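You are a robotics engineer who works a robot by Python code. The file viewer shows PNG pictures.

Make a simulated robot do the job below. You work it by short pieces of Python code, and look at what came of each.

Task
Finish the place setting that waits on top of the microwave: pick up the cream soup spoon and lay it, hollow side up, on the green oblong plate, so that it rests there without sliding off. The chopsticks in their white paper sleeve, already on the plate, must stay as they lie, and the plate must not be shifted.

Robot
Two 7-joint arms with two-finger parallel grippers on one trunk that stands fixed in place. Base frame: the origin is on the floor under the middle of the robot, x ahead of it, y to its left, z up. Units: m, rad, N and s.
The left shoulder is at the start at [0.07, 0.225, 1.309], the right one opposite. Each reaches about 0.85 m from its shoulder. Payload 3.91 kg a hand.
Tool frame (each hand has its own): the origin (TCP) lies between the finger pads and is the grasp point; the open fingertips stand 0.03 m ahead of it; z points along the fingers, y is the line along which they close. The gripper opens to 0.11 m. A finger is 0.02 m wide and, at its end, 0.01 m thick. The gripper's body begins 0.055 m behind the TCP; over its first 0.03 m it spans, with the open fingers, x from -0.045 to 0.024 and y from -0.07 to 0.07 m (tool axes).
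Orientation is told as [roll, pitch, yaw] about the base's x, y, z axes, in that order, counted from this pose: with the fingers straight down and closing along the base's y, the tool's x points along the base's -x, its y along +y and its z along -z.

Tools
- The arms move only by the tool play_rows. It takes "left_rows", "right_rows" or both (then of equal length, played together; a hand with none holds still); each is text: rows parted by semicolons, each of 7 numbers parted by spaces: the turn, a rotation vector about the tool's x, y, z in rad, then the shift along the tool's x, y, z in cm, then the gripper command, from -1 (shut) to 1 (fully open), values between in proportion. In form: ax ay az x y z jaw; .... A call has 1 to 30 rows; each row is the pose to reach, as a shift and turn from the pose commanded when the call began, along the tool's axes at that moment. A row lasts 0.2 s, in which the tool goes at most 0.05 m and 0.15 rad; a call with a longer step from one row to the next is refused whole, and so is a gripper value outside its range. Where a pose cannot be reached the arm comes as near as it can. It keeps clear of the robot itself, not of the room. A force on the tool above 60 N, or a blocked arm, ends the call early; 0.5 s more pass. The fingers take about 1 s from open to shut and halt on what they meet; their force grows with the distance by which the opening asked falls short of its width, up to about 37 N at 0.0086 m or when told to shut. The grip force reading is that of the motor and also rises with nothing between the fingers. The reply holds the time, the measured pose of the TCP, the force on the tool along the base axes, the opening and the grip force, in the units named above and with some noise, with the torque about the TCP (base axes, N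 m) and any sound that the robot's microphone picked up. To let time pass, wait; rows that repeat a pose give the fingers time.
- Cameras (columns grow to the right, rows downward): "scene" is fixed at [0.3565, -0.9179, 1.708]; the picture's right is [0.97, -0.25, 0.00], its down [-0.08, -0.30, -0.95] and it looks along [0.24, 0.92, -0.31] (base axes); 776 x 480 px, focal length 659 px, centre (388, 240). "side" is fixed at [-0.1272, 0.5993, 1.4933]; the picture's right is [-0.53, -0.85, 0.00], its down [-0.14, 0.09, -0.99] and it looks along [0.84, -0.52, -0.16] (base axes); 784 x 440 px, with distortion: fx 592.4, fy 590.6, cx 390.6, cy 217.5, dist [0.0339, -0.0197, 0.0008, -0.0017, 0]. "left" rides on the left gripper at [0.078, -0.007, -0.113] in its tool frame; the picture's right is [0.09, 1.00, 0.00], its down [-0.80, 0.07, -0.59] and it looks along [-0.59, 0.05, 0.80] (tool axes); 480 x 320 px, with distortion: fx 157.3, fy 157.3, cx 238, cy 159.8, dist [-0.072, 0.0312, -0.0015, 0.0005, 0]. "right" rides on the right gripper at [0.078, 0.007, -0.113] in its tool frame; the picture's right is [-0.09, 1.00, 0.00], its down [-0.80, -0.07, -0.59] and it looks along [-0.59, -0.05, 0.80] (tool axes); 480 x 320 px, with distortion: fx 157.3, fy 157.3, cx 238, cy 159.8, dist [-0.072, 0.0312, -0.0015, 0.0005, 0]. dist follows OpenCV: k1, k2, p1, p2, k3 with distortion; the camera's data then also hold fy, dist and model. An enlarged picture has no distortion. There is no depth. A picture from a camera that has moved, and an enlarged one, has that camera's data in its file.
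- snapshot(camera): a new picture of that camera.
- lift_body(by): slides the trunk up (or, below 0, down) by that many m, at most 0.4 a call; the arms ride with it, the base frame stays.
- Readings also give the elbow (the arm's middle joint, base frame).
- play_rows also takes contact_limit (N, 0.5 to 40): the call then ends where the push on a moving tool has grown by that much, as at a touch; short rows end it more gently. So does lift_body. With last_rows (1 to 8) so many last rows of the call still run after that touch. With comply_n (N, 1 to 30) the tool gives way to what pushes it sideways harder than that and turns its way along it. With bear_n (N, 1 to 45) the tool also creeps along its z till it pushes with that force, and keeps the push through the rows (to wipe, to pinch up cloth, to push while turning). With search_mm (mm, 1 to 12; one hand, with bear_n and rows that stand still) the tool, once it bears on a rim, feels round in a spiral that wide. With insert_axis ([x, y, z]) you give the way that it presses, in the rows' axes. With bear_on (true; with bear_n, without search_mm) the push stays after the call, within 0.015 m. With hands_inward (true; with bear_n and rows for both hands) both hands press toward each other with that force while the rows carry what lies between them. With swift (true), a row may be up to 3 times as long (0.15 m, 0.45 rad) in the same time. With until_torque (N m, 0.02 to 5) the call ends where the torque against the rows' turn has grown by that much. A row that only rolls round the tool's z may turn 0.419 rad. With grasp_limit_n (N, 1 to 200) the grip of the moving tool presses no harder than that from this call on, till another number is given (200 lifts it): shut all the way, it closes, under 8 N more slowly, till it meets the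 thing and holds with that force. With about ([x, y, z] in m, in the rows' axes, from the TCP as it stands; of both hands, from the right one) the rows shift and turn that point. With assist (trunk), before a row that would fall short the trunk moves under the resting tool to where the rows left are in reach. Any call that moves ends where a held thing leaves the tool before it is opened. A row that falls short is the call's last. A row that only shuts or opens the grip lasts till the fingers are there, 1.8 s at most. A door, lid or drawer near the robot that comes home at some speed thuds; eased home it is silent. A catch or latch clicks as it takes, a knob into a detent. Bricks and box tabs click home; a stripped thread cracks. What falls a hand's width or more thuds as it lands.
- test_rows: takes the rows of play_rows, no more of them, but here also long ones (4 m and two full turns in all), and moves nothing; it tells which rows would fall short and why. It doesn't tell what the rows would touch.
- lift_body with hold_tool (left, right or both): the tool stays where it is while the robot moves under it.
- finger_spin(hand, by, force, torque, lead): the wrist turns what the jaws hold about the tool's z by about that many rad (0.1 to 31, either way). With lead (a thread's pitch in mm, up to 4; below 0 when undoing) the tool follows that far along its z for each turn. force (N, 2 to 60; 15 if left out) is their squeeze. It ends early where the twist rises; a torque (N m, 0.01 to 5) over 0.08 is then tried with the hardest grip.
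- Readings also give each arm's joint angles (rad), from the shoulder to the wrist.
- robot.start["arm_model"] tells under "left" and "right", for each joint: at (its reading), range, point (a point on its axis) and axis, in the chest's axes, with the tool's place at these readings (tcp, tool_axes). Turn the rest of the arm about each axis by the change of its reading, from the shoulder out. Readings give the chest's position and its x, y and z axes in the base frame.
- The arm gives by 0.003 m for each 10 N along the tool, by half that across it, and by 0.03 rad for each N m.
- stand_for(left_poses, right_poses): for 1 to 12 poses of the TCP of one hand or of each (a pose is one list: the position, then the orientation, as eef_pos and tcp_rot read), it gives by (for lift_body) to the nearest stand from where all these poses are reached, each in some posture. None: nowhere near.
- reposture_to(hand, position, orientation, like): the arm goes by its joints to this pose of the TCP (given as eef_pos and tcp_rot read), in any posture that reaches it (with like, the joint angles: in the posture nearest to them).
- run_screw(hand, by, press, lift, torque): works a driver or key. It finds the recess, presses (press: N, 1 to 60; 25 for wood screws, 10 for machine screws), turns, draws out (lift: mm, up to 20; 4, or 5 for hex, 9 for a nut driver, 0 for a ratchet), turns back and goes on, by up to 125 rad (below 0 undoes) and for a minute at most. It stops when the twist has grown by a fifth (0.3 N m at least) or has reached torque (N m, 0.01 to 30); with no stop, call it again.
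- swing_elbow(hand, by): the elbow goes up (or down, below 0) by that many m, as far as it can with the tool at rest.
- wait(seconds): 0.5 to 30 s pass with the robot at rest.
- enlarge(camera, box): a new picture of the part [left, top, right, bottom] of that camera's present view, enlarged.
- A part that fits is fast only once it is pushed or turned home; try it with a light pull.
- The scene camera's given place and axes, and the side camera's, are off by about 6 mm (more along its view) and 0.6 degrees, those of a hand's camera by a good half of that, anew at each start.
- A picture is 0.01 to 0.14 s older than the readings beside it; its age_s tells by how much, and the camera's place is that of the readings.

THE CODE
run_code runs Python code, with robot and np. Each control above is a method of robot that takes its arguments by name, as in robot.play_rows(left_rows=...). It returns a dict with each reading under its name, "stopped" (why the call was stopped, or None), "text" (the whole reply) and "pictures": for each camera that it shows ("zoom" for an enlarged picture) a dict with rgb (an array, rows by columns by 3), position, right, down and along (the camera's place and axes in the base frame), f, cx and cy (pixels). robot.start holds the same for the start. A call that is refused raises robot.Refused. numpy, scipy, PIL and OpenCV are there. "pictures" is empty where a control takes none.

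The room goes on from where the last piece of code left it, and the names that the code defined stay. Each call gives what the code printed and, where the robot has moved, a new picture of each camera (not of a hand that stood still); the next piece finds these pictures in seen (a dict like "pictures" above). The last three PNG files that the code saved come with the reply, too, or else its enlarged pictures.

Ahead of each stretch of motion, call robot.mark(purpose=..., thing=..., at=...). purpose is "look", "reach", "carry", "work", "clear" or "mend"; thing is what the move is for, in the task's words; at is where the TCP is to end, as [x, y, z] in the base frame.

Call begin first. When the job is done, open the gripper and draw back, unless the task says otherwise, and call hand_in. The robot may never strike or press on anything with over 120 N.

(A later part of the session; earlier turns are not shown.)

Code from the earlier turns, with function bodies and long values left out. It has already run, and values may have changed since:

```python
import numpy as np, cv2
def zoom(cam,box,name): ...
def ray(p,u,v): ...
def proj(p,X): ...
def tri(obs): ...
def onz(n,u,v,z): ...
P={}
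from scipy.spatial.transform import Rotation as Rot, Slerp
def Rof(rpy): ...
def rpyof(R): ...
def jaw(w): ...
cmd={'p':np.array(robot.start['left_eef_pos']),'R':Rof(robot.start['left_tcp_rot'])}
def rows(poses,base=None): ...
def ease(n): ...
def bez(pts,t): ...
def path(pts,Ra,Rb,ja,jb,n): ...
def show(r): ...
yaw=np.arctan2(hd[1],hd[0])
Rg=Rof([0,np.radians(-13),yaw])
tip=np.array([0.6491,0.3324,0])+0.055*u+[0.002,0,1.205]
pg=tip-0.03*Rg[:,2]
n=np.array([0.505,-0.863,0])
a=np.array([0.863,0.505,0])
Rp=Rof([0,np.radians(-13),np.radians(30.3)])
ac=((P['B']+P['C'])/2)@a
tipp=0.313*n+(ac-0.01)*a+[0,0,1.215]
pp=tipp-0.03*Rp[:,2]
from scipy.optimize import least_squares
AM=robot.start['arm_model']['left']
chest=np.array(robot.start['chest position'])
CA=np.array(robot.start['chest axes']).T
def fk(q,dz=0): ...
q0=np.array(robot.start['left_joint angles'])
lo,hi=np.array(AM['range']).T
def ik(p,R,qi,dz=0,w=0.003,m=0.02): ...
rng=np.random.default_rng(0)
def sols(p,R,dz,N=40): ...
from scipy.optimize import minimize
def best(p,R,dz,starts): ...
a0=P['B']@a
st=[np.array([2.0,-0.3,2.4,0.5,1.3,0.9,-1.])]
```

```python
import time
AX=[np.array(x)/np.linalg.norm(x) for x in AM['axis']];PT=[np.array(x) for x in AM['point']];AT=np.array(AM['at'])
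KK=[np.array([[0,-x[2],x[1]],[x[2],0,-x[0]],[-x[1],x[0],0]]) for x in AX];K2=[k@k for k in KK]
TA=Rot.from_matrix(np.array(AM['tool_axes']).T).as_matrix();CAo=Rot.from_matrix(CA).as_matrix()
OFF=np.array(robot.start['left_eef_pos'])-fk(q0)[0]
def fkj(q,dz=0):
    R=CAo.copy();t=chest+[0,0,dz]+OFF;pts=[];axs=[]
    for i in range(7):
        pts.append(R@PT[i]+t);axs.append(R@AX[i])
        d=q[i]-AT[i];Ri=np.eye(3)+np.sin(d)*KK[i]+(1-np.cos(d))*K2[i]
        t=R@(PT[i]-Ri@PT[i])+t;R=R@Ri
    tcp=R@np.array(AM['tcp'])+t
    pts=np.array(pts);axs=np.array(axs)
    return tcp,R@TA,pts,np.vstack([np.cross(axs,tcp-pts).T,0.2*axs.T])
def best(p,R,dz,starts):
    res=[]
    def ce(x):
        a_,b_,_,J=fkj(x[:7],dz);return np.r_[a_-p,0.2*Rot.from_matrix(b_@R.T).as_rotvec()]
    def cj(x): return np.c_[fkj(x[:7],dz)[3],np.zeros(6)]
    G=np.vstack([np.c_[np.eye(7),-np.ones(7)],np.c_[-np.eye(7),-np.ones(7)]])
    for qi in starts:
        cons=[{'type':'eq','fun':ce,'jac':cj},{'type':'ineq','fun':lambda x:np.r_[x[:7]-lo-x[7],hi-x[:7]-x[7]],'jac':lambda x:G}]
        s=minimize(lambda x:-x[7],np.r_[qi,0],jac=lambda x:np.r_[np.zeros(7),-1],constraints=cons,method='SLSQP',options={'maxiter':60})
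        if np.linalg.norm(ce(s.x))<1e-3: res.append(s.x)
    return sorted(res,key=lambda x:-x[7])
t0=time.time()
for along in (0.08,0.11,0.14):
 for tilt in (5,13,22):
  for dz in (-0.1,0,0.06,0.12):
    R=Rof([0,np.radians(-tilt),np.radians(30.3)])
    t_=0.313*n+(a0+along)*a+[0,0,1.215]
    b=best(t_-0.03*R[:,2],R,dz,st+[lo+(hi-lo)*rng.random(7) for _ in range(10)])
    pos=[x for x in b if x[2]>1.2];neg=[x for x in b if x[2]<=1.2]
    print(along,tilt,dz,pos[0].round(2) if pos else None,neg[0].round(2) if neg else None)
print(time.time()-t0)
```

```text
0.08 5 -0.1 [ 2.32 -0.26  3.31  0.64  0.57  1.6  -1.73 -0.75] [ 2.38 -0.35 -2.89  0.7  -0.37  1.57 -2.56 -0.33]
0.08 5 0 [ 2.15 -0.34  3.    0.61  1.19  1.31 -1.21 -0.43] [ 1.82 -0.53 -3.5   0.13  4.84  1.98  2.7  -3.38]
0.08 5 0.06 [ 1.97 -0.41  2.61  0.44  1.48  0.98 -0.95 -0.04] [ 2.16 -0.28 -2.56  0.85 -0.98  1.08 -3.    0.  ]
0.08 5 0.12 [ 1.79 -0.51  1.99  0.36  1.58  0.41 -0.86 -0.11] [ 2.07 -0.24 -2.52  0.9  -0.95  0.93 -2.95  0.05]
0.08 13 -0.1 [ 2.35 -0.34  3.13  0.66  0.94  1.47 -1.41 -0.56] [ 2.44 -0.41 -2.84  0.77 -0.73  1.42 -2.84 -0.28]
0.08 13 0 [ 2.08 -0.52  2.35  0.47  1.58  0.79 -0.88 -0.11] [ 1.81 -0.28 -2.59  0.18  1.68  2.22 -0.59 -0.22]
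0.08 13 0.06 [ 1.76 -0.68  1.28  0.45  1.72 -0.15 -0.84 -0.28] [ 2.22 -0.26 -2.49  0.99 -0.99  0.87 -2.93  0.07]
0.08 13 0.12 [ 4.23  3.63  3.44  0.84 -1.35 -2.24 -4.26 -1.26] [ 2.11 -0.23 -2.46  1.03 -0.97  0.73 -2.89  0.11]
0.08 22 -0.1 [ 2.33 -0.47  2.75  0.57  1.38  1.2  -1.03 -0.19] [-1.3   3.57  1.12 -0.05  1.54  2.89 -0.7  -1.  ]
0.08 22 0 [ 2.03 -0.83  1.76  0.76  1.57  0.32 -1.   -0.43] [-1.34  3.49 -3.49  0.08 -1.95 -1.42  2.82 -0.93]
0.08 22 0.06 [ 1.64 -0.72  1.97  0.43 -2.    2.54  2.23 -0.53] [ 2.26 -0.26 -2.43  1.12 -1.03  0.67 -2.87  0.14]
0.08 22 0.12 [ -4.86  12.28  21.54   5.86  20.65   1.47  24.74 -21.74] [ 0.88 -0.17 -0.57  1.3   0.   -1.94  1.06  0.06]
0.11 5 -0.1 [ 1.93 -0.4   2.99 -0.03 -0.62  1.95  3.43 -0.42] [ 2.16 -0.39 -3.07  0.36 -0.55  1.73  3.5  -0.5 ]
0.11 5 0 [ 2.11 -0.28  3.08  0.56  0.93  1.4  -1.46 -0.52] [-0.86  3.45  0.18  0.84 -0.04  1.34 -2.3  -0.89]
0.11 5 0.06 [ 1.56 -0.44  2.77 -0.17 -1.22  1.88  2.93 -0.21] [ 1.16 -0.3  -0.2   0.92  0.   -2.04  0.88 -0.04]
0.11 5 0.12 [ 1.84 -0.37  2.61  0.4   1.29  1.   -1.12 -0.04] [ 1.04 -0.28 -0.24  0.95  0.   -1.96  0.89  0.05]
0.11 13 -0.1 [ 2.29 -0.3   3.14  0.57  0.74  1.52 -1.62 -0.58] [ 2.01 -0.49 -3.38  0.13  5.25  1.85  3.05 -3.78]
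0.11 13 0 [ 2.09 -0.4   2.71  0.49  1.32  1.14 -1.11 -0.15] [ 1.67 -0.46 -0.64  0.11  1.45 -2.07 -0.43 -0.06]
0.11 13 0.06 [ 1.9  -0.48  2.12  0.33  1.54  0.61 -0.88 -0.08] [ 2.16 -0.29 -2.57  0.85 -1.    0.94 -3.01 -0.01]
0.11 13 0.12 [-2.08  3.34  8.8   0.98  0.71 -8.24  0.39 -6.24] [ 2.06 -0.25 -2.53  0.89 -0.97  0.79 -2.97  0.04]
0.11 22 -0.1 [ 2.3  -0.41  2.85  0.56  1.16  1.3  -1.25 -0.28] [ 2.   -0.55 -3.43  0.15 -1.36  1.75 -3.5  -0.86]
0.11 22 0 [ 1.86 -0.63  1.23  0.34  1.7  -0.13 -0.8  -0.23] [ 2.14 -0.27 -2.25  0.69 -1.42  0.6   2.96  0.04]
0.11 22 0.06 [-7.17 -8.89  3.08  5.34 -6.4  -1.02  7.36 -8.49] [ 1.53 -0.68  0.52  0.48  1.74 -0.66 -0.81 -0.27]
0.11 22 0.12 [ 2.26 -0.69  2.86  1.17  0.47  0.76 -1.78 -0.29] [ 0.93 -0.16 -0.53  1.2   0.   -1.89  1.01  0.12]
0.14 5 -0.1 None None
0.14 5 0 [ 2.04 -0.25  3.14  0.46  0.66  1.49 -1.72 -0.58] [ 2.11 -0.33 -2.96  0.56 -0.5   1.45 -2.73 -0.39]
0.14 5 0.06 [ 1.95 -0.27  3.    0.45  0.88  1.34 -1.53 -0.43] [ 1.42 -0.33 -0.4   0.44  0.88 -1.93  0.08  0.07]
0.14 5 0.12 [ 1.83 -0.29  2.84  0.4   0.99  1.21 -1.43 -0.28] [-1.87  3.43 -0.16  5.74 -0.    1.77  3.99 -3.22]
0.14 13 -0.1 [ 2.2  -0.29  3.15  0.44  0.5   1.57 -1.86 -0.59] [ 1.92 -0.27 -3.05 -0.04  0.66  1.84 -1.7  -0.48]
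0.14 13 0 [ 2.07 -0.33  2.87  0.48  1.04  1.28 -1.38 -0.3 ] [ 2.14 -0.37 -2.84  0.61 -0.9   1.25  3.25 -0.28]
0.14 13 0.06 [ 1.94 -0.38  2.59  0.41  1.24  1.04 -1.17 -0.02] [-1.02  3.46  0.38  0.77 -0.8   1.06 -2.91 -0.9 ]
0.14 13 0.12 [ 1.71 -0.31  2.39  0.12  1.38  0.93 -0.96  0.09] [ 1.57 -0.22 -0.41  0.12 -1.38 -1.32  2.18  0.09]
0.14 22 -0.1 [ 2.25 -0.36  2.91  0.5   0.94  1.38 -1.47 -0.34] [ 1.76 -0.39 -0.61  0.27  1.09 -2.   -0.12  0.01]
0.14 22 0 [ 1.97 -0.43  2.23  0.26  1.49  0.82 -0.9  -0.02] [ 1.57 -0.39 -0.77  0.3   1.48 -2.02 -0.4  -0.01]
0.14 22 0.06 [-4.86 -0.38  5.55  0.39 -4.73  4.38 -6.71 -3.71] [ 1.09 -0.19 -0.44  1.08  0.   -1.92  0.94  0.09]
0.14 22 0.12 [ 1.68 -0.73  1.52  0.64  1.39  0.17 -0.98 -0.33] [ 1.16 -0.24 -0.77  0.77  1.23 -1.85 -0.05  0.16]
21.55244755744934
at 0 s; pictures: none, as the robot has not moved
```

```python
st=[np.array([1.8,-0.3,2.4,0.25,1.35,0.9,-1.])]
for dz in (0.09,0.12):
 for along in (0.12,0.13,0.14):
  for tilt in (10,13,16,19):
    o=[]
    for roll in (-4,0,4):
      R=Rof([np.radians(roll),np.radians(-tilt),np.radians(30.3)])
      t_=0.313*n+(a0+along)*a+[0,0,1.215]
      for h in (0,0.03):
        b=best(t_-0.03*R[:,2]+[0,0,h],R,dz,st)
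        o.append(round(float(b[0][7]),2) if b else None)
    print(dz,along,tilt,o)
def plan_test(dz,tilt,along,roll=0,yp=30.3):
    Rg=Rof([np.radians(roll),np.radians(-tilt),yaw]);Rp=Rof([np.radians(roll),np.radians(-tilt),np.radians(yp)])
    D=np.array([0,0,dz])
    pg=tip-0.03*Rg[:,2]-D;pre=pg-0.055*Rg[:,2]
    pp=0.313*n+(a0+along)*a+[0,0,1.215]-0.03*Rp[:,2]-D
    ps=path([cmd['p'],[0.62,0.335,1.41-dz],pre],cmd['R'],Rg,1,jaw(0.04),11)
    ps+=[(pg,Rg,0)]
    ps+=path([pg,pg+[0,0,0.07],pp+[0,0,0.05],pp+[0,0,0.015]],Rg,Rp,0,0,14)+[(pp,Rp,0),(pp-0.05*Rp[:,2],Rp,0)]
    return robot.test_rows(left_rows=rows(ps))['text']
for dz in (0.09,0.12):
  for tilt in (13,16):
    for along in (0.12,0.135):
      print(dz,tilt,along,plan_test(dz,tilt,along))
```

```text
0.09 0.12 10 [-0.09, -0.04, 0.04, -0.06, -0.15, -0.26]
0.09 0.12 13 [-0.22, -0.14, -0.05, -0.01, 0.01, -0.1]
0.09 0.12 16 [-0.33, -0.24, -0.11, -0.1, 0.01, 0.02]
0.09 0.12 19 [-0.41, -0.33, -0.24, -0.16, -0.08, -0.05]
0.09 0.13 10 [-0.02, 0.03, 0.0, -0.14, -0.2, -0.29]
0.09 0.13 13 [-0.12, -0.08, 0.03, 0.04, -0.04, -0.16]
0.09 0.13 16 [-0.27, -0.18, -0.06, -0.03, 0.05, -0.0]
0.09 0.13 19 [-0.37, -0.3, -0.17, -0.1, -0.0, 0.03]
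0.09 0.14 10 [0.06, 0.02, -0.09, -0.21, -0.25, -0.33]
0.09 0.14 13 [-0.04, 0.0, 0.07, -0.02, -0.1, -0.21]
0.09 0.14 16 [-0.19, -0.09, 0.01, 0.04, 0.03, -0.05]
0.09 0.14 19 [-0.32, -0.24, -0.06, -0.04, 0.06, 0.04]
0.12 0.12 10 [-0.14, -0.09, 0.02, 0.04, -0.04, -0.15]
0.12 0.12 13 [-0.29, -0.22, -0.06, -0.05, 0.05, 0.01]
0.12 0.12 16 [-0.39, -0.33, -0.19, -0.11, -0.0, 0.01]
0.12 0.12 19 [-0.47, -0.41, -0.31, -0.24, -0.06, -0.08]
0.12 0.13 10 [-0.04, -0.02, 0.08, 0.0, -0.11, -0.2]
0.12 0.13 13 [-0.21, -0.12, 0.01, 0.03, 0.03, -0.04]
0.12 0.13 16 [-0.33, -0.27, -0.06, -0.06, 0.06, 0.05]
0.12 0.13 19 [-0.43, -0.37, -0.24, -0.17, 0.0, -0.0]
0.12 0.14 10 [0.04, 0.06, 0.02, -0.09, -0.17, -0.25]
0.12 0.14 13 [-0.08, -0.04, 0.09, 0.07, -0.01, -0.1]
0.12 0.14 16 [-0.27, -0.19, 0.0, 0.01, 0.07, 0.03]
0.12 0.14 19 [-0.38, -0.32, -0.15, -0.06, 0.04, 0.06]
0.09 13 0.12 left hand would fall short: row 19, 20, 21, 22, 23, 24, 25, 26, 27, 28 (row 19: the arm would meet the robot's body; short by 0.023 m and 0.0 rad; the last pose is in reach with the trunk moved by 0.05 m; with assist the robot looks for a place from which the rows are in reach)
0.09 13 0.135 left hand would fall short: row 20, 21, 22, 23, 24, 25, 26, 27, 28 (row 20: the arm would meet the robot's body; short by 0.052 m and 0.0 rad; another posture of the arm reaches the last pose; with assist the robot looks for a place from which the rows are in reach)
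0.09 16 0.12 left hand would fall short: row 18, 19, 20, 21, 22, 23, 24, 25, 26, 27, 28 (row 18: the arm would meet the robot's body; short by 0.011 m and 0.0 rad; another posture of the arm reaches the last pose; with assist the robot looks for a place from which the rows are in reach)
0.09 16 0.135 left hand would fall short: row 19, 20, 21, 22, 23, 24, 25, 26, 27, 28 (row 19: the arm would meet the robot's body; short by 0.05 m and 0.0 rad; another posture of the arm reaches the last pose; with assist the robot looks for a place from which the rows are in reach)
0.12 13 0.12 left hand would fall short: row 19, 20, 21, 22, 23, 24, 25, 26, 27, 28 (row 19: the arm would meet the robot's body; short by 0.036 m and 0.0 rad; another posture of the arm reaches the last pose; with assist the robot looks for a place from which the rows are in reach)
0.12 13 0.135 left hand would fall short: row 19, 20, 21, 22, 23, 24, 25, 26, 27, 28 (row 19: the arm would meet the robot's body; short by 0.008 m and 0.0 rad; another posture of the arm reaches the last pose; with assist the robot looks for a place from which the rows are in reach)
0.12 16 0.12 left hand would fall short: row 19, 20, 21, 22, 23, 24, 25, 26, 27, 28 (row 19: the arm would meet the robot's body; short by 0.053 m and 0.0 rad; another posture of the arm reaches the last pose; with assist the robot looks for a place from which the rows are in reach)
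0.12 16 0.135 left hand would fall short: row 19, 20, 21, 22, 23, 24, 25, 26, 27, 28 (row 19: the arm would meet the robot's body; short by 0.044 m and 0.0 rad; another posture of the arm reaches the last pose; with assist the robot looks for a place from which the rows are in reach)
at 0 s; pictures: scene, side
```

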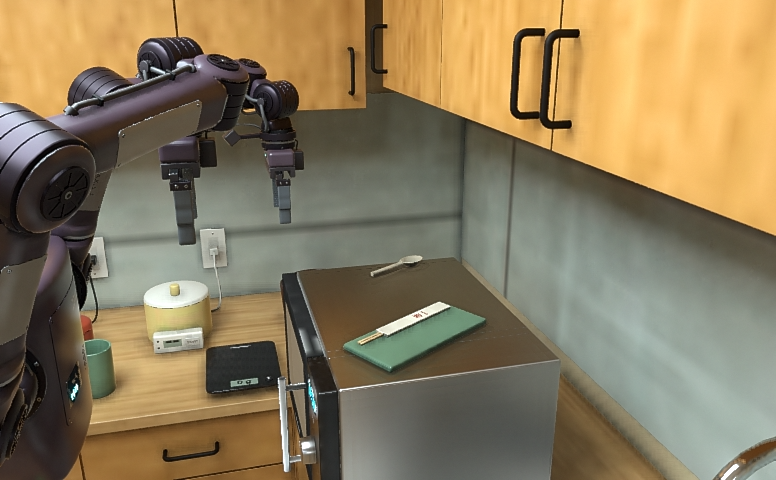

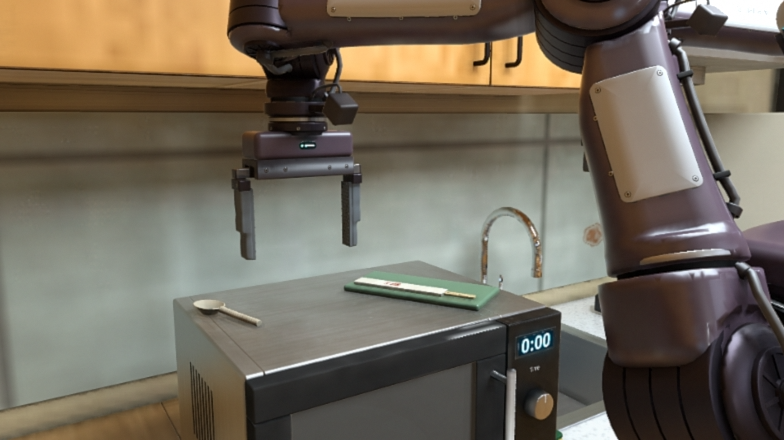

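```python
cmdR={'p':np.array(robot.start['right_eef_pos']),'R':Rof(robot.start['right_tcp_rot'])}
def plan_test(dz,tilt,along,roll=0,yp=30.3,rs=(0,-0.16,0),h1=0.07,h2=0.045):
    Rg=Rof([np.radians(roll),np.radians(-tilt),yaw]);Rp=Rof([np.radians(roll),np.radians(-tilt),np.radians(yp)])
    D=np.array([0,0,dz])
    pg=tip-0.03*Rg[:,2]-D;pre=pg-0.055*Rg[:,2]
    pp=0.313*n+(a0+along)*a+[0,0,1.215]-0.03*Rp[:,2]-D
    ps=path([cmd['p'],[0.62,0.335,1.41-dz],pre],cmd['R'],Rg,1,jaw(0.04),11)
    rp=path([cmdR['p'],cmdR['p']+rs],cmdR['R'],cmdR['R'],1,1,11)
    ps+=[(pg,Rg,0)]
    ps+=path([pg,pg+[0,0,h1],pp+[0,0,h2],pp+[0,0,0.015]],Rg,Rp,0,0,14)+[(pp,Rp,0),(pp-0.05*Rp[:,2],Rp,0)]
    rp+=[rp[-1]]*(len(ps)-len(rp))
    return robot.test_rows(left_rows=rows(ps),right_rows=rows(rp,cmdR))['text']
for dz in (0.09,0.12):
  for tilt in (13,16):
    for along in (0.12,0.14):
      print(dz,tilt,along,plan_test(dz,tilt,along))
```

```text
0.09 13 0.12 left hand would fall short: row 19, 20, 21, 22, 23, 24, 25, 26, 27, 28 (row 19: the arm would meet the robot's body; short by 0.024 m and 0.0 rad; the last pose is in reach with the trunk moved by 0.05 m; with assist the robot looks for a place from which the rows are in reach)
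right hand would fall short: row 7, 8, 9, 10, 11, 12, 13, 14, 15, 16, 17, 18, 19, 20, 21, 22, 23, 24, 25, 26, 27, 28 (row 7: joint 1, 6 at its end (1 is at the shoulder); short by 0.021 m and 0.0 rad; the last pose is in reach with the trunk moved by 0.1 m; with assist the robot looks for a place from which the rows are in reach)
0.09 13 0.14 left hand would fall short: row 20, 21, 22, 23, 24, 25, 26, 27, 28 (row 20: the arm would meet the robot's body; short by 0.044 m and 0.0 rad; another posture of the arm reaches the last pose; with assist the robot looks for a place from which the rows are in reach)
right hand would fall short: row 7, 8, 9, 10, 11, 12, 13, 14, 15, 16, 17, 18, 19, 20, 21, 22, 23, 24, 25, 26, 27, 28 (row 7: joint 1, 6 at its end (1 is at the shoulder); short by 0.021 m and 0.0 rad; the last pose is in reach with the trunk moved by 0.1 m; with assist the robot looks for a place from which the rows are in reach)
0.09 16 0.12 left hand would fall short: row 18, 19, 20, 21, 22, 23, 24, 25, 26, 27, 28 (row 18: the arm would meet the robot's body; short by 0.011 m and 0.0 rad; another posture of the arm reaches the last pose; with assist the robot looks for a place from which the rows are in reach)
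right hand would fall short: row 7, 8, 9, 10, 11, 12, 13, 14, 15, 16, 17, 18, 19, 20, 21, 22, 23, 24, 25, 26, 27, 28 (row 7: joint 1, 6 at its end (1 is at the shoulder); short by 0.021 m and 0.0 rad; the last pose is in reach with the trunk moved by 0.1 m; with assist the robot looks for a place from which the rows are in reach)
0.09 16 0.14 left hand would fall short: row 19, 20, 21, 22, 23, 24, 25, 26, 27, 28 (row 19: the arm would meet the robot's body; short by 0.043 m and 0.0 rad; another posture of the arm reaches the last pose; with assist the robot looks for a place from which the rows are in reach)
right hand would fall short: row 7, 8, 9, 10, 11, 12, 13, 14, 15, 16, 17, 18, 19, 20, 21, 22, 23, 24, 25, 26, 27, 28 (row 7: joint 1, 6 at its end (1 is at the shoulder); short by 0.021 m and 0.0 rad; the last pose is in reach with the trunk moved by 0.1 m; with assist the robot looks for a place from which the rows are in reach)
0.12 13 0.12 left hand would fall short: row 19, 20, 21, 22, 23, 24, 25, 26, 27, 28 (row 19: the arm would meet the robot's body; short by 0.027 m and 0.0 rad; another posture of the arm reaches the last pose; with assist the robot looks for a place from which the rows are in reach)
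right hand would fall short: row 7, 8, 9, 10, 11, 12, 13, 14, 15, 16, 17, 18, 19, 20, 21, 22, 23, 24, 25, 26, 27, 28 (row 7: joint 1, 6 at its end (1 is at the shoulder); short by 0.021 m and 0.0 rad; the last pose is in reach with the trunk moved by 0.1 m; with assist the robot looks for a place from which the rows are in reach)
0.12 13 0.14 left hand would fall short: row 19, 20, 21, 22, 23, 24, 25, 26, 27, 28 (row 19: the arm would meet the robot's body; short by 0.015 m and 0.0 rad; another posture of the arm reaches the last pose; with assist the robot looks for a place from which the rows are in reach)
right hand would fall short: row 7, 8, 9, 10, 11, 12, 13, 14, 15, 16, 17, 18, 19, 20, 21, 22, 23, 24, 25, 26, 27, 28 (row 7: joint 1, 6 at its end (1 is at the shoulder); short by 0.021 m and 0.0 rad; the last pose is in reach with the trunk moved by 0.1 m; with assist the robot looks for a place from which the rows are in reach)
0.12 16 0.12 left hand would fall short: row 19, 20, 21, 22, 23, 24, 25, 26, 27, 28 (row 19: the arm would meet the robot's body; short by 0.054 m and 0.0 rad; another posture of the arm reaches the last pose; with assist the robot looks for a place from which the rows are in reach)
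right hand would fall short: row 7, 8, 9, 10, 11, 12, 13, 14, 15, 16, 17, 18, 19, 20, 21, 22, 23, 24, 25, 26, 27, 28 (row 7: joint 1, 6 at its end (1 is at the shoulder); short by 0.021 m and 0.0 rad; the last pose is in reach with the trunk moved by 0.1 m; with assist the robot looks for a place from which the rows are in reach)
0.12 16 0.14 left hand would fall short: row 19, 20, 21, 22, 23, 24, 25, 26, 27, 28 (row 19: the arm would meet the robot's body; short by 0.034 m and 0.0 rad; another posture of the arm reaches the last pose; with assist the robot looks for a place from which the rows are in reach)
right hand would fall short: row 7, 8, 9, 10, 11, 12, 13, 14, 15, 16, 17, 18, 19, 20, 21, 22, 23, 24, 25, 26, 27, 28 (row 7: joint 1, 6 at its end (1 is at the shoulder); short by 0.021 m and 0.0 rad; the last pose is in reach with the trunk moved by 0.1 m; with assist the robot looks for a place from which the rows are in reach)
at 0 s; pictures: scene, side
```

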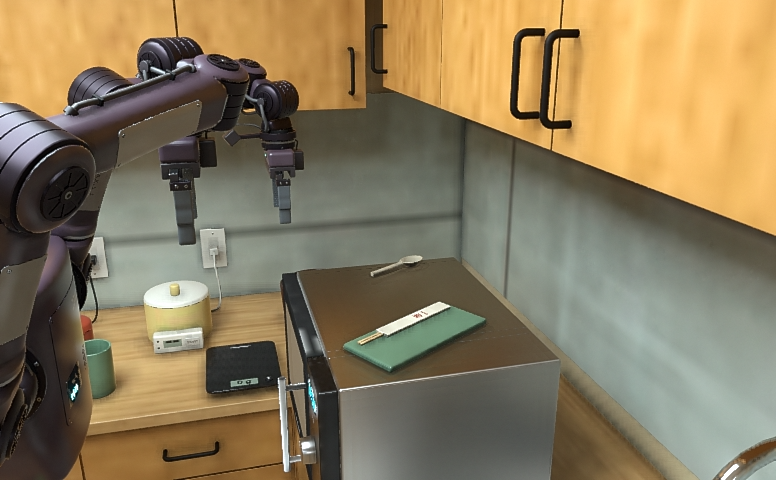

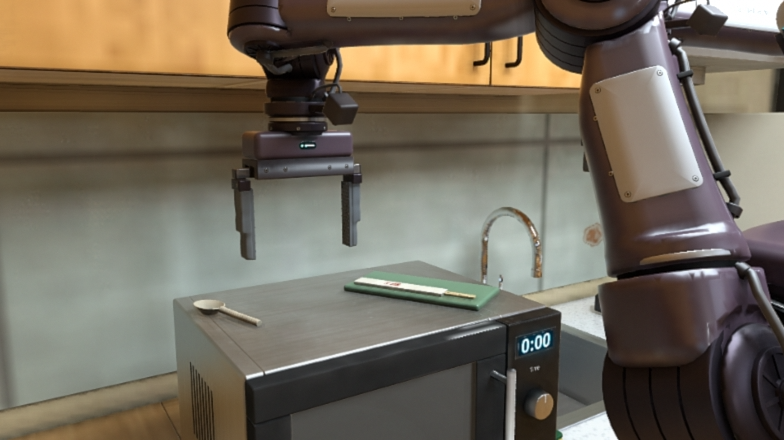

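```python
def t2(dz,tilt,x,ys,h=0.03,yw=25):
    R=Rof([0,np.radians(-tilt),np.radians(yw)])
    p0=np.array([x,ys[0],1.235+h-dz])
    ps=path([cmd['p'],p0],cmd['R'],R,1,0,8)
    ps+=[(np.array([x,y,1.235+h-dz]),R,0) for y in ys[1:]]
    t=robot.test_rows(left_rows=rows(ps))['text']
    return t
ys=np.linspace(0.33,0.03,16)
print([(i+8,round(y,2)) for i,y in enumerate(ys)])
for dz in (0.0,0.06,0.12,0.2,0.3,0.4):
    for x in (0.62,0.68):
        print(dz,x,t2(dz,13,x,ys)[:260])
```

```text
[(8, np.float64(0.33)), (9, np.float64(0.31)), (10, np.float64(0.29)), (11, np.float64(0.27)), (12, np.float64(0.25)), (13, np.float64(0.23)), (14, np.float64(0.21)), (15, np.float64(0.19)), (16, np.float64(0.17)), (17, np.float64(0.15)), (18, np.float64(0.13)), (19, np.float64(0.11)), (20, np.float64(0.09)), (21, np.float64(0.07)), (22, np.float64(0.05)), (23, np.float64(0.03))]
0.0 0.62 left hand would fall short: row 11, 12, 13, 14, 15, 16, 17, 18, 19, 20, 21, 22, 23 (row 11: the arm would meet the robot's body; short by 0.021 m and 0.0 rad; another posture of the arm reaches the last pose; with assist the robot looks for a place from which 
0.0 0.68 left hand would fall short: row 19, 20, 21, 22, 23 (row 19: joint 3 at its end (1 is at the shoulder); short by 0.021 m and 0.0 rad; another posture of the arm reaches the last pose; with assist the robot looks for a place from which the rows are in reach)
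0.06 0.62 left hand would fall short: row 11, 12, 13, 14, 15, 16, 17, 18, 19, 20, 21, 22, 23 (row 11: the arm would meet the robot's body; short by 0.02 m and 0.0 rad; another posture of the arm reaches the last pose; with assist the robot looks for a place from which t
0.06 0.68 left hand would fall short: row 15, 16, 17, 18, 19, 20, 21, 22, 23 (row 15: the arm would meet the robot's body; short by 0.016 m and 0.0 rad; another posture of the arm reaches the last pose; with assist the robot looks for a place from which the rows are in 
0.12 0.62 left hand would fall short: row 10, 11, 12, 13, 14, 15, 16, 17, 18, 19, 20, 21, 22, 23 (row 10: the arm would meet the robot's body; short by 0.007 m and 0.0 rad; another posture of the arm reaches the last pose; with assist the robot looks for a place from wh
0.12 0.68 left hand would fall short: row 14, 15, 16, 17, 18, 19, 20, 21, 22, 23 (row 14: the arm would meet the robot's body; short by 0.009 m and 0.0 rad; another posture of the arm reaches the last pose; with assist the robot looks for a place from which the rows are
0.2 0.62 left hand would fall short: row 11, 12, 13, 14, 15, 16, 17, 18, 19, 20, 21, 22, 23 (row 11: the arm would meet the robot's body; short by 0.021 m and 0.0 rad; another posture of the arm reaches the last pose; with assist the robot looks for a place from which 
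0.2 0.68 left hand would fall short: row 14, 15, 16, 17, 18, 19, 20, 21, 22, 23 (row 14: the arm would meet the robot's body; short by 0.006 m and 0.0 rad; another posture of the arm reaches the last pose; with assist the robot looks for a place from which the rows are
0.3 0.62 left hand would fall short: row 12, 13, 14, 15, 16, 17, 18, 19, 20, 21, 22, 23 (row 12: the arm would meet the robot's body; short by 0.021 m and 0.0 rad; another posture of the arm reaches the last pose; with assist the robot looks for a place from which the 
0.3 0.68 left hand would fall short: row 19 (row 19: the arm would meet the robot's body; short by 0.018 m and 0.0 rad; another posture of the arm reaches the last pose; with assist the robot looks for a place from which the rows are in reach)
0.4 0.62 left hand would fall short: row 14, 15, 16, 17, 18, 19, 20, 21, 22, 23 (row 14: the arm would meet the robot's body; short by 0.017 m and 0.0 rad; another posture of the arm reaches the last pose; with assist the robot looks for a place from which the rows are
0.4 0.68 every row is in reach
at 0 s; pictures: scene, side
```

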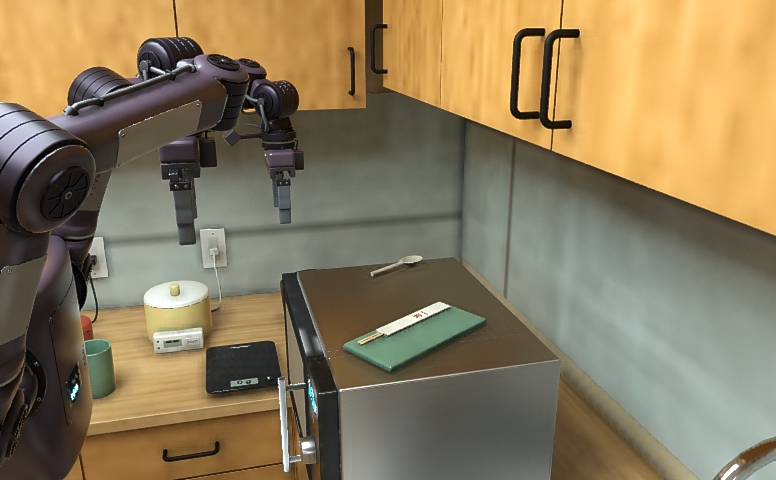

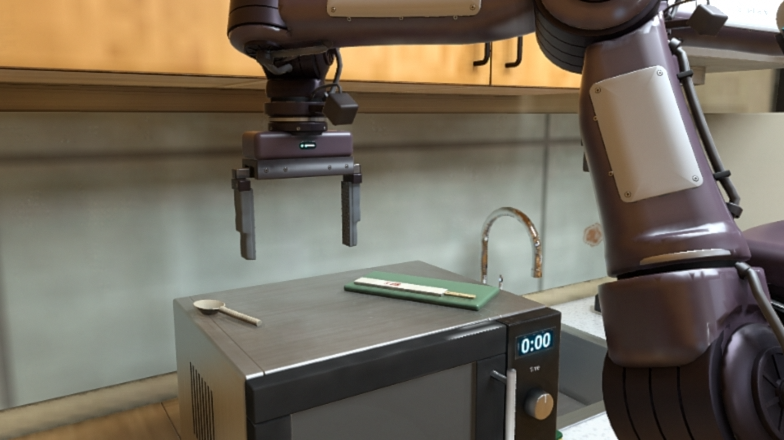

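```python
def opt(p,R,dz,qi,obj,m=0.03):
    def ce(x):
        a_,b_,_,J=fkj(x,dz);return np.r_[a_-p,0.2*Rot.from_matrix(b_@R.T).as_rotvec()]
    s=minimize(obj,qi,constraints=[{'type':'eq','fun':ce,'jac':lambda x:fkj(x,dz)[3]}],bounds=list(zip(lo+m,hi-m)),method='SLSQP',options={'maxiter':80})
    return s.x,np.linalg.norm(ce(s.x))
R=Rof([0,np.radians(-13),np.radians(25)])
for dz,x,y in [(0,0.62,0.29),(0.06,0.62,0.29),(0.06,0.68,0.206),(0.12,0.62,0.297),(0.12,0.68,0.219),(0.2,0.62,0.29),(0.2,0.68,0.216),(0.3,0.62,0.27),(0.3,0.68,0.128),(0.4,0.62,0.227),(0.4,0.68,0.03)]:
    p=np.array([x,y,1.265])
    q1,e1=opt(p,R,dz,q0,lambda q:np.sum((q-q0)**2))
    q2,e2=opt(p,R,dz,q1,lambda q:-q[1]+0.01*np.sum((q-q1)**2))
    print(dz,x,y,q1.round(2),round(e1,4),fkj(q1,dz)[2][3].round(2)-[0,0,dz],'| max j2',q2.round(2))
```

```text
0 0.62 0.29 [ 2.43 -0.27  2.44  1.29  1.    0.84 -2.14] 0.0 [0.28 0.16 1.52] | max j2 [ 2.48 -0.24  2.54  1.32  0.86  0.88 -2.23]
0.06 0.62 0.29 [ 2.35 -0.33  2.43  1.38  0.92  0.7  -2.21] 0.0 [0.29 0.14 1.5 ] | max j2 [ 2.4  -0.28  2.54  1.41  0.78  0.75 -2.3 ]
0.06 0.68 0.206 [ 2.21 -0.3   2.54  1.    0.96  0.85 -1.92] 0.0 [0.32 0.15 1.47] | max j2 [ 2.21 -0.3   2.54  1.    0.96  0.85 -1.92]
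0.12 0.62 0.297 [ 2.25 -0.34  2.43  1.43  0.85  0.58 -2.26] 0.0 [0.31 0.14 1.48] | max j2 [ 2.3  -0.29  2.54  1.45  0.72  0.62 -2.34]
0.12 0.68 0.219 [ 2.7  -0.37  2.54  1.74  0.51  0.94 -2.95] 0.2607 [0.21 0.13 1.56] | max j2 [ 2.7  -0.37  2.54  1.74  0.51  0.94 -2.95]
0.2 0.62 0.29 [ 2.11 -0.35  2.46  1.44  0.74  0.44 -2.28] 0.0 [0.33 0.13 1.44] | max j2 [ 2.14 -0.32  2.54  1.45  0.66  0.47 -2.33]
0.2 0.68 0.216 [ 2.51 -0.37  2.54  1.67  0.75  0.77 -2.59] 0.2059 [0.26 0.13 1.52] | max j2 [ 2.51 -0.37  2.54  1.67  0.75  0.77 -2.59]
0.3 0.62 0.27 [ 2.57 -0.37  2.54  1.88  0.6   0.66 -2.83] 0.25 [0.24 0.13 1.54] | max j2 [ 2.57 -0.37  2.54  1.88  0.6   0.66 -2.83]
0.3 0.68 0.128 [ 2.74 -0.37  2.54  1.81  0.65  0.95 -2.89] 0.4091 [0.2  0.13 1.56] | max j2 [ 2.74 -0.37  2.54  1.81  0.65  0.95 -2.89]
0.4 0.62 0.227 [ 2.69 -0.37  2.54  1.91  0.58  0.78 -2.96] 0.3953 [0.21 0.13 1.55] | max j2 [ 2.69 -0.37  2.54  1.91  0.58  0.78 -2.96]
0.4 0.68 0.03 [ 2.8  -0.37  2.54  1.84  0.66  1.01 -2.94] 0.5536 [0.19 0.13 1.57] | max j2 [ 2.8  -0.37  2.54  1.84  0.66  1.01 -2.94]
at 0 s; pictures: none, as the robot has not moved
```

```python
lo_s=lo.copy();lo[1]=-0.30
stA=[np.array([1.0,-0.1,-0.5,1.1,0.2,-1.85,0.6])]
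for dz in (0.08,0.12):
 for tilt in (15,20,25):
  Rg=Rof([0,np.radians(-tilt),yaw]);Rp=Rof([0,np.radians(-tilt),np.radians(30.3)])
  pg=tip-0.03*Rg[:,2];print(dz,tilt)
  L=[('pre',pg-0.08*Rg[:,2],Rg),('g',pg,Rg),('g up',pg+[0,0,0.05],Rg)]
  for along in (0.11,0.13):
    pp=0.313*n+(a0+along)*a+[0,0,1.215]-0.03*Rp[:,2]
    L+=[('p up',pp+[0,0,0.04],Rp),('p',pp,Rp),('p back',pp-0.07*Rp[:,2],Rp)]
  for nm,p,R in L:
    b=best(p,R,dz,stA)
    print('   ',nm,b[0].round(2) if b else None, fkj(b[0][:7],dz)[2][3].round(2) if b else '')
lo[:]=lo_s
```

```text
0.08 15
    pre [ 1.11  0.19  0.03  1.16  0.   -2.03  0.23 -0.02] [0.35 0.28 1.27]
    g [ 1.01  0.19  0.05  1.1   0.   -1.86  0.23  0.14] [0.34 0.28 1.25]
    g up [ 1.12  0.2   0.03  1.07  0.   -1.93  0.22  0.07] [0.35 0.29 1.28]
    p up [ 1.12 -0.25 -0.35  1.08  0.   -2.04  0.92 -0.03] [0.34 0.14 1.28]
    p [ 1.03 -0.24 -0.38  1.1   0.   -1.98  0.94  0.02] [0.33 0.15 1.25]
    p back [ 1.14 -0.28 -0.35  1.11  0.   -2.11  0.94 -0.1 ] [0.34 0.14 1.28]
    p up [ 1.16 -0.25 -0.33  0.99  0.   -1.99  0.9   0.01] [0.35 0.15 1.29]
    p [ 1.08 -0.23 -0.35  1.02  0.   -1.94  0.91  0.07] [0.34 0.15 1.27]
    p back [ 1.18 -0.27 -0.33  1.04  0.   -2.07  0.91 -0.06] [0.35 0.14 1.3 ]
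0.08 20
    pre [ 1.02  0.2   0.02  1.31  0.   -2.01  0.24  0.  ] [0.34 0.28 1.25]
    g [ 0.94  0.19  0.04  1.21  0.   -1.82  0.24  0.19] [0.32 0.28 1.23]
    g up [ 1.04  0.2   0.02  1.18  0.   -1.9   0.23  0.11] [0.34 0.29 1.26]
    p up [ 1.09 -0.22 -0.43  1.15  0.   -2.02  0.95 -0.01] [0.34 0.15 1.27]
    p [ 1.01 -0.2  -0.46  1.17  0.   -1.96  0.97  0.05] [0.33 0.16 1.24]
    p back [ 1.1  -0.24 -0.44  1.2   0.   -2.1   0.97 -0.09] [0.34 0.15 1.27]
    p up [ 1.12 -0.21 -0.41  1.07  0.   -1.97  0.93  0.03] [0.35 0.15 1.28]
    p [ 1.04 -0.2  -0.44  1.1   0.   -1.92  0.95  0.09] [0.34 0.16 1.25]
    p back [ 1.14 -0.24 -0.42  1.14  0.   -2.06  0.95 -0.05] [0.35 0.15 1.28]
0.08 25
    pre [ 0.94  0.2   0.01  1.44  0.   -1.97  0.26  0.04] [0.32 0.29 1.23]
    g [ 0.87  0.2   0.03  1.31  0.   -1.77  0.26  0.24] [0.31 0.29 1.21]
    g up [ 0.98  0.21  0.01  1.29  0.   -1.85  0.25  0.16] [0.33 0.29 1.24]
    p up [ 1.06 -0.18 -0.52  1.21  0.   -2.    0.99  0.01] [0.34 0.16 1.26]
    p [ 0.99 -0.16 -0.55  1.23  0.   -1.94  1.02  0.07] [0.33 0.17 1.24]
    p back [ 1.07 -0.21 -0.53  1.28  0.   -2.08  1.02 -0.08] [0.34 0.15 1.26]
    p up [ 1.09 -0.18 -0.49  1.15  0.   -1.95  0.96  0.05] [0.34 0.16 1.27]
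    p [ 1.02 -0.16 -0.52  1.17  0.   -1.9   0.99  0.11] [0.34 0.17 1.25]
    p back [ 1.1  -0.2  -0.51  1.22  0.   -2.04  0.99 -0.04] [0.34 0.16 1.27]
0.12 15
    pre [ 1.02  0.19  0.04  1.2   0.   -1.98  0.23  0.03] [0.34 0.28 1.29]
    g [ 0.94  0.18  0.06  1.1   0.   -1.8   0.23  0.21] [0.32 0.28 1.27]
    g up [ 1.03  0.19  0.04  1.09  0.   -1.88  0.23  0.13] [0.34 0.28 1.29]
    p up [ 1.03 -0.24 -0.38  1.1   0.   -1.98  0.94  0.02] [0.33 0.15 1.29]
    p [ 0.96 -0.21 -0.42  1.11  0.04 -1.92  0.92  0.09] [0.32 0.15 1.27]
    p back [ 1.05 -0.26 -0.39  1.15  0.   -2.06  0.95 -0.05] [0.34 0.14 1.3 ]
    p up [ 1.08 -0.23 -0.35  1.02  0.   -1.94  0.91  0.07] [0.34 0.15 1.31]
    p [ 1.04 -0.2  -0.53  0.99  0.46 -1.89  0.57  0.1 ] [0.34 0.16 1.29]
    p back [ 1.09 -0.25 -0.36  1.08  0.   -2.02  0.93 -0.01] [0.34 0.15 1.31]
0.12 20
    pre [ 0.93  0.19  0.03  1.34  0.   -1.95  0.25  0.06] [0.32 0.28 1.27]
    g [ 0.87  0.19  0.05  1.21  0.   -1.75  0.25  0.26] [0.31 0.28 1.25]
    g up [ 0.96  0.19  0.03  1.21  0.   -1.84  0.24  0.17] [0.33 0.28 1.27]
    p up [ 1.01 -0.2  -0.46  1.17  0.   -1.96  0.97  0.05] [0.33 0.16 1.28]
    p [ 0.94 -0.18 -0.49  1.18  0.   -1.9   0.99  0.11] [0.32 0.16 1.27]
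    p back [ 1.02 -0.22 -0.48  1.24  0.   -2.05  0.99 -0.04] [0.33 0.15 1.29]
    p up [ 1.04 -0.2  -0.44  1.1   0.   -1.92  0.95  0.09] [0.34 0.16 1.29]
    p [ 1.01 -0.16 -0.61  1.07  0.46 -1.87  0.61  0.14] [0.33 0.17 1.28]
    p back [ 1.05 -0.21 -0.45  1.17  0.   -2.01  0.97  0.  ] [0.34 0.15 1.3 ]
0.12 25
    pre [ 0.85  0.2   0.02  1.47  0.   -1.9   0.27  0.1 ] [0.31 0.28 1.25]
    g [ 0.8   0.19  0.03  1.31  0.   -1.7   0.27  0.31] [0.3  0.28 1.24]
    g up [ 0.89  0.2   0.02  1.31  0.   -1.79  0.26  0.22] [0.32 0.29 1.26]
    p up [ 0.99 -0.16 -0.55  1.23  0.   -1.94  1.02  0.07] [0.33 0.17 1.28]
    p [ 0.92 -0.14 -0.58  1.24  0.   -1.87  1.04  0.13] [0.32 0.17 1.26]
    p back [ 0.99 -0.18 -0.57  1.31  0.   -2.03  1.04 -0.02] [0.33 0.16 1.28]
    p up [ 1.02 -0.16 -0.52  1.17  0.   -1.9   0.99  0.11] [0.34 0.17 1.29]
    p [ 0.96 -0.13 -0.59  1.17  0.14 -1.83  0.91  0.17] [0.33 0.18 1.27]
    p back [ 1.01 -0.17 -0.54  1.25  0.   -1.99  1.01  0.02] [0.33 0.16 1.29]
at 0 s; pictures: none, as the robot has not moved
```

```python
np.set_printoptions(suppress=True,linewidth=170)
dz=0.125;tilt=20
Rg=Rof([0,np.radians(-tilt),yaw]);Rp=Rof([0,np.radians(-tilt),np.radians(30.3)])
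pg=tip-0.03*Rg[:,2];pp=0.313*n+(a0+0.125)*a+[0,0,1.215]-0.03*Rp[:,2]
L=[('pre',pg-0.08*Rg[:,2],Rg),('g',pg,Rg),('g up',pg+[0,0,0.05],Rg),('mid',(pg+pp)/2+[0,0,0.05],Rg),('p up',pp+[0,0,0.04],Rp),('p',pp,Rp),('p back',pp+[0,0,0.06],Rp)]
for nm,p,R in L:
    print(nm)
    for j5 in (-1.2,-0.6,0,0.6,1.2):
        q,e=opt(p,R,dz,np.array([1.1,0,-0.3-0.3*j5,1.0,j5,-1.8,0.5-0.8*j5]),lambda q:100*(q[4]-j5)**2,m=0.0)
        print('   ',q.round(2),round(e,4),fkj(q,dz)[2][3].round(2))
```

```text
pre
    [ 1.02  0.05  0.37  1.24 -0.85 -2.01  0.86] 0.0 [0.34 0.25 1.29]
    [ 0.97  0.09  0.27  1.3  -0.6  -1.97  0.68] 0.0 [0.33 0.26 1.28]
    [ 0.92  0.19  0.04  1.35  0.   -1.94  0.25] 0.0 [0.32 0.28 1.27]
    [ 0.96  0.29 -0.21  1.3   0.6  -1.97 -0.18] 0.0 [0.32 0.31 1.28]
    [ 1.01  0.33 -0.33  1.24  0.86 -2.01 -0.36] 0.0 [0.33 0.32 1.3 ]
g
    [ 1.03  0.19  0.27  0.96 -1.2  -1.75  1.24] 0.0 [0.34 0.29 1.3 ]
    [ 0.9   0.17  0.19  1.15 -0.6  -1.75  0.72] 0.0 [0.32 0.28 1.26]
    [ 0.86  0.19  0.05  1.21  0.   -1.74  0.25] 0.0 [0.31 0.28 1.25]
    [ 0.9   0.21 -0.11  1.15  0.6  -1.75 -0.22] 0.0 [0.32 0.29 1.26]
    [ 1.03  0.19 -0.24  0.95  1.2  -1.74 -0.75] 0.0 [0.34 0.28 1.29]
g up
    [ 1.12  0.13  0.38  0.95 -1.2  -1.9   1.19] 0.0 [0.35 0.27 1.32]
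    [ 0.99  0.15  0.22  1.15 -0.6  -1.84  0.7 ] 0.0 [0.33 0.27 1.29]
    [ 0.95  0.19  0.04  1.21 -0.   -1.83  0.24] 0.0 [0.33 0.28 1.28]
    [ 0.99  0.24 -0.16  1.15  0.6  -1.84 -0.22] 0.0 [0.33 0.29 1.29]
    [ 1.12  0.26 -0.37  0.95  1.2  -1.9  -0.71] 0.0 [0.35 0.3  1.32]
mid
    [ 1.   -0.14  0.17  1.19 -0.94 -2.01  1.23] 0.0 [0.34 0.19 1.29]
    [ 0.95 -0.07  0.03  1.27 -0.6  -1.95  0.97] 0.0 [0.33 0.2  1.27]
    [ 0.92  0.02 -0.2   1.32 -0.   -1.93  0.54] 0.0 [0.33 0.23 1.27]
    [ 0.98  0.1  -0.44  1.27  0.6  -1.95  0.11] 0.0 [0.33 0.25 1.28]
    [ 1.06  0.14 -0.59  1.19  0.94 -2.01 -0.15] 0.0 [0.34 0.26 1.3 ]
p up
    [ 1.13 -0.33 -0.01  0.89 -1.08 -2.01  1.81] 0.0 [0.34 0.13 1.33]
    [ 1.04 -0.27 -0.22  1.05 -0.6  -1.95  1.42] 0.0 [0.33 0.14 1.3 ]
    [ 1.02 -0.19 -0.45  1.12 -0.   -1.92  0.96] 0.0 [0.33 0.16 1.29]
    [ 1.09 -0.16 -0.66  1.05  0.6  -1.95  0.5 ] 0.0 [0.34 0.17 1.31]
    [ 1.2  -0.18 -0.82  0.89  1.08 -2.01  0.11] 0.0 [0.35 0.16 1.34]
p
    [ 1.1  -0.3  -0.06  0.83 -1.2  -1.92  1.95] 0.0 [0.34 0.14 1.32]
    [ 0.98 -0.23 -0.27  1.06 -0.6  -1.88  1.44] 0.0 [0.33 0.15 1.28]
    [ 0.96 -0.18 -0.47  1.12 -0.   -1.86  0.98] 0.0 [0.33 0.16 1.28]
    [ 1.02 -0.16 -0.66  1.06  0.6  -1.87  0.51] 0.0 [0.33 0.17 1.29]
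    [ 1.14 -0.21 -0.82  0.83  1.2  -1.92  0.  ] 0.0 [0.34 0.15 1.32]
p back
    [ 1.11 -0.32 -0.08  0.97 -0.85 -2.01  1.6 ] 0.0 [0.34 0.13 1.32]
    [ 1.08 -0.28 -0.19  1.04 -0.6  -1.98  1.41] 0.0 [0.34 0.14 1.31]
    [ 1.06 -0.2  -0.43  1.11 -0.   -1.95  0.95] 0.0 [0.34 0.16 1.3 ]
    [ 1.13 -0.16 -0.66  1.04  0.6  -1.98  0.49] 0.0 [0.35 0.17 1.32]
    [ 1.18 -0.16 -0.75  0.97  0.85 -2.01  0.29] 0.0 [0.35 0.16 1.33]
at 0 s; pictures: none, as the robot has not moved
```

```python
def sim(qa,qb,dz,N=11):
    pa=fkj(qa,dz)[0];pb=fkj(qb,dz)[0]
    for t in np.linspace(0,1,N):
        q=qa+(qb-qa)*t;p,R,pts,_=fkj(q,dz)
        s=np.clip((p-pa)@(pb-pa)/((pb-pa)@(pb-pa)),0,1)
        print(round(t,1),'tcp',p.round(2),'z',R[:,2].round(2),'elbow',pts[3].round(2),'wrist',pts[5].round(2),'dev',np.linalg.norm(p-pa-s*(pb-pa)).round(2))
pre=pg-0.08*Rg[:,2]
for j5 in (0,0.6):
    qp,e=opt(pre,Rg,dz,np.array([1.1,0,-0.3-0.3*j5,1.0,j5,-1.8,0.5-0.8*j5]),lambda q:100*(q[4]-j5)**2,m=0.0)
    print(qp.round(2));sim(q0,qp,dz)
```

```text
[ 0.92  0.19  0.04  1.35  0.   -1.94  0.25]
0.0 tcp [0.47 0.34 1.5 ] z [ 0.  0. -1.] elbow [0.2 0.2 1.7] wrist [0.47 0.34 1.69] dev 0.0
0.1 tcp [0.5  0.42 1.45] z [ 0.15 -0.01 -0.99] elbow [0.24 0.22 1.68] wrist [0.48 0.42 1.64] dev 0.08
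0.2 tcp [0.52 0.52 1.43] z [ 0.3   0.18 -0.94] elbow [0.28 0.23 1.65] wrist [0.46 0.49 1.6 ] dev 0.18
0.3 tcp [0.51 0.63 1.44] z [ 0.39  0.47 -0.79] elbow [0.32 0.24 1.61] wrist [0.44 0.54 1.59] dev 0.29
0.4 tcp [0.5  0.71 1.49] z [ 0.44  0.72 -0.54] elbow [0.34 0.25 1.57] wrist [0.42 0.58 1.59] dev 0.37
0.5 tcp [0.51 0.74 1.57] z [ 0.53  0.82 -0.22] elbow [0.36 0.25 1.52] wrist [0.41 0.58 1.61] dev 0.41
0.6 tcp [0.56 0.7  1.63] z [0.7  0.72 0.  ] elbow [0.37 0.26 1.47] wrist [0.43 0.57 1.63] dev 0.4
0.7 tcp [0.63 0.62 1.64] z [ 0.88  0.47 -0.  ] elbow [0.37 0.27 1.42] wrist [0.46 0.53 1.64] dev 0.35
0.8 tcp [0.69 0.51 1.58] z [ 0.94  0.21 -0.27] elbow [0.36 0.27 1.37] wrist [0.51 0.47 1.63] dev 0.27
0.9 tcp [0.71 0.41 1.45] z [ 0.75  0.07 -0.66] elbow [0.35 0.28 1.32] wrist [0.57 0.39 1.58] dev 0.15
1.0 tcp [0.67 0.34 1.31] z [ 0.31  0.14 -0.94] elbow [0.32 0.28 1.27] wrist [0.61 0.31 1.49] dev 0.0
[ 0.96  0.29 -0.21  1.3   0.6  -1.97 -0.18]
0.0 tcp [0.47 0.34 1.5 ] z [ 0.  0. -1.] elbow [0.2 0.2 1.7] wrist [0.47 0.34 1.69] dev 0.0
0.1 tcp [0.5  0.42 1.46] z [ 0.15 -0.03 -0.99] elbow [0.24 0.22 1.68] wrist [0.47 0.43 1.64] dev 0.08
0.2 tcp [0.51 0.52 1.43] z [ 0.3   0.11 -0.95] elbow [0.28 0.23 1.65] wrist [0.45 0.5  1.61] dev 0.18
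0.3 tcp [0.5  0.62 1.44] z [ 0.4   0.37 -0.84] elbow [0.31 0.25 1.61] wrist [0.42 0.55 1.6 ] dev 0.28
0.4 tcp [0.48 0.69 1.49] z [ 0.46  0.62 -0.64] elbow [0.34 0.26 1.57] wrist [0.4  0.58 1.61] dev 0.35
0.5 tcp [0.49 0.72 1.56] z [ 0.53  0.76 -0.38] elbow [0.36 0.27 1.53] wrist [0.39 0.58 1.63] dev 0.39
0.6 tcp [0.53 0.7  1.62] z [ 0.66  0.73 -0.18] elbow [0.37 0.28 1.48] wrist [0.41 0.56 1.66] dev 0.38
0.7 tcp [0.6  0.62 1.64] z [ 0.82  0.56 -0.15] elbow [0.37 0.29 1.43] wrist [0.45 0.52 1.66] dev 0.34
0.8 tcp [0.67 0.52 1.58] z [ 0.88  0.33 -0.35] elbow [0.36 0.29 1.38] wrist [0.5  0.46 1.64] dev 0.27
0.9 tcp [0.7  0.42 1.46] z [ 0.72  0.17 -0.67] elbow [0.35 0.3  1.33] wrist [0.56 0.39 1.59] dev 0.15
1.0 tcp [0.67 0.34 1.31] z [ 0.31  0.14 -0.94] elbow [0.32 0.31 1.28] wrist [0.61 0.31 1.49] dev 0.0
at 0 s; pictures: none, as the robot has not moved
```

```python
def dev(qa,qb,dz,N=15):
    pa=fkj(qa,dz)[0];pb=fkj(qb,dz)[0];m=0
    for t in np.linspace(0,1,N):
        p=fkj(qa+(qb-qa)*t,dz)[0]
        s=np.clip((p-pa)@(pb-pa)/((pb-pa)@(pb-pa)),0,1);m=max(m,np.linalg.norm(p-pa-s*(pb-pa)))
    return m
def selfmotion(p,R,dz,qs,step=0.06,N=150):
    q,e=qs.copy(),0
    for _ in range(100):
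        a_,b_,_,J=fkj(q,dz);err=np.r_[p-a_,0.2*Rot.from_matrix(R@b_.T).as_rotvec()]
        d=J.T@np.linalg.solve(J@J.T+1e-4*np.eye(6),err);q+=d*min(1,0.2/max(np.abs(d).max(),1e-9))
    out=[];v0=None
    for k in range(N):
        J=fkj(q,dz)[3];v=np.linalg.svd(J)[2][-1]
        if v0 is None: v*=-np.sign(v[2])
        elif v@v0<0: v=-v
        v0=v;q=q+step*v
        for _ in range(3):
            a_,b_,_,J=fkj(q,dz);q+=np.linalg.pinv(J)@np.r_[p-a_,0.2*Rot.from_matrix(R@b_.T).as_rotvec()]
        out.append(q.copy())
    return np.array(out)
for back in (0.0,0.06,0.10):
    Q=selfmotion(pg-back*Rg[:,2],Rg,dz,np.array([2.05,-0.15,2.4,1.08,0.76,0.57,-2.3]),N=130)
    print('back',back,'j2 min',Q[:,1].min().round(2),'j5 max',Q[:,4].max().round(2),'j6 min',Q[:,5].min().round(2))
    for q in Q[::10]: print('   ',q.round(2),fkj(q,dz)[2][3].round(2),round(dev(q0,q,dz),2))
```

```text
back 0.0 j2 min -0.28 j5 max 1.6 j6 min -1.75
    [ 2.02 -0.18  2.36  1.11  0.77  0.5  -2.28] [0.35 0.19 1.55] 0.02
    [ 1.86 -0.25  2.01  1.01  1.07  0.3  -2.02] [0.36 0.17 1.51] 0.03
    [ 1.69 -0.28  1.62  0.91  1.28  0.02 -1.81] [0.37 0.16 1.46] 0.05
    [ 1.52 -0.25  1.22  0.82  1.43 -0.31 -1.65] [0.37 0.17 1.42] 0.09
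    [ 1.38 -0.18  0.81  0.75  1.53 -0.68 -1.52] [0.37 0.19 1.39] 0.13
    [ 1.27 -0.08  0.4   0.71  1.59 -1.07 -1.39] [0.37 0.21 1.36] 0.17
    [ 1.19  0.04  0.01  0.71  1.58 -1.46 -1.24] [0.36 0.24 1.34] 0.22
    [ 1.08  0.16 -0.24  0.86  1.37 -1.72 -0.92] [0.35 0.27 1.31] 0.29
    [ 0.97  0.2  -0.2   1.05  0.97 -1.75 -0.54] [0.33 0.28 1.28] 0.34
    [ 0.89  0.2  -0.1   1.16  0.53 -1.75 -0.17] [0.32 0.29 1.26] 0.37
    [ 0.86  0.19  0.03  1.21  0.07 -1.74  0.19] [0.31 0.28 1.25] 0.4
    [ 0.88  0.17  0.15  1.19 -0.39 -1.74  0.55] [0.31 0.28 1.26] 0.42
    [ 0.94  0.17  0.24  1.09 -0.84 -1.75  0.92] [0.32 0.28 1.27] 0.43
back 0.06 j2 min -0.34 j5 max 2.18 j6 min -4.17
    [ 2.16 -0.23  2.34  1.22  0.84  0.54 -2.28] [0.33 0.17 1.58] 0.01
    [ 1.98 -0.31  1.99  1.12  1.15  0.34 -2.05] [0.34 0.15 1.54] 0.02
    [ 1.79 -0.34  1.6   1.02  1.38  0.06 -1.87] [0.36 0.15 1.49] 0.04
    [ 1.61 -0.31  1.2   0.93  1.55 -0.27 -1.75] [0.37 0.15 1.45] 0.07
    [ 1.46 -0.22  0.8   0.84  1.69 -0.63 -1.66] [0.37 0.17 1.41] 0.11
    [ 1.38 -0.09  0.4   0.74  1.83 -1.02 -1.62] [0.37 0.21 1.39] 0.15
    [ 1.37  0.03  0.03  0.59  1.98 -1.42 -1.64] [0.37 0.24 1.39] 0.17
    [ 1.46  0.1  -0.3   0.33  2.14 -1.78 -1.73] [0.37 0.25 1.42] 0.19
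    [ 1.56  0.08 -0.63  0.03  2.16 -2.16 -1.72] [0.38 0.24 1.44] 0.21
    [ 1.58  0.04 -1.01 -0.16  2.08 -2.56 -1.62] [0.38 0.22 1.44] 0.24
    [ 1.53  0.02 -1.41 -0.27  2.   -2.97 -1.52] [0.38 0.21 1.42] 0.27
    [ 1.47  0.04 -1.82 -0.35  1.94 -3.39 -1.45] [0.37 0.22 1.4 ] 0.29
    [ 1.42  0.1  -2.23 -0.4   1.89 -3.8  -1.38] [0.37 0.24 1.37] 0.31
back 0.1 j2 min -0.36 j5 max 2.32 j6 min -3.98
    [ 2.24 -0.26  2.33  1.26  0.88  0.58 -2.27] [0.31 0.16 1.6 ] 0.01
    [ 2.07 -0.34  1.98  1.16  1.2   0.38 -2.05] [0.33 0.14 1.56] 0.01
    [ 1.87 -0.36  1.6   1.07  1.44  0.1  -1.89] [0.35 0.14 1.51] 0.04
    [ 1.68 -0.33  1.2   0.97  1.62 -0.23 -1.79] [0.36 0.15 1.47] 0.07
    [ 1.53 -0.23  0.8   0.87  1.78 -0.59 -1.74] [0.37 0.17 1.43] 0.1
    [ 1.45 -0.1   0.42  0.75  1.95 -0.97 -1.74] [0.37 0.2  1.41] 0.13
    [ 1.47  0.02  0.07  0.56  2.15 -1.34 -1.83] [0.38 0.23 1.42] 0.15
    [ 1.59  0.08 -0.2   0.24  2.32 -1.68 -1.95] [0.37 0.25 1.46] 0.16
    [ 1.7   0.04 -0.5  -0.1   2.26 -2.04 -1.87] [0.37 0.23 1.49] 0.2
    [ 1.71 -0.02 -0.85 -0.3   2.12 -2.42 -1.73] [0.37 0.2  1.49] 0.24
    [ 1.65 -0.06 -1.25 -0.42  2.   -2.82 -1.63] [0.37 0.19 1.46] 0.27
    [ 1.56 -0.06 -1.65 -0.51  1.89 -3.23 -1.58] [0.37 0.19 1.43] 0.29
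    [ 1.46 -0.02 -2.06 -0.59  1.78 -3.64 -1.57] [0.37 0.2  1.39] 0.31
at 0 s; pictures: none, as the robot has not moved
```

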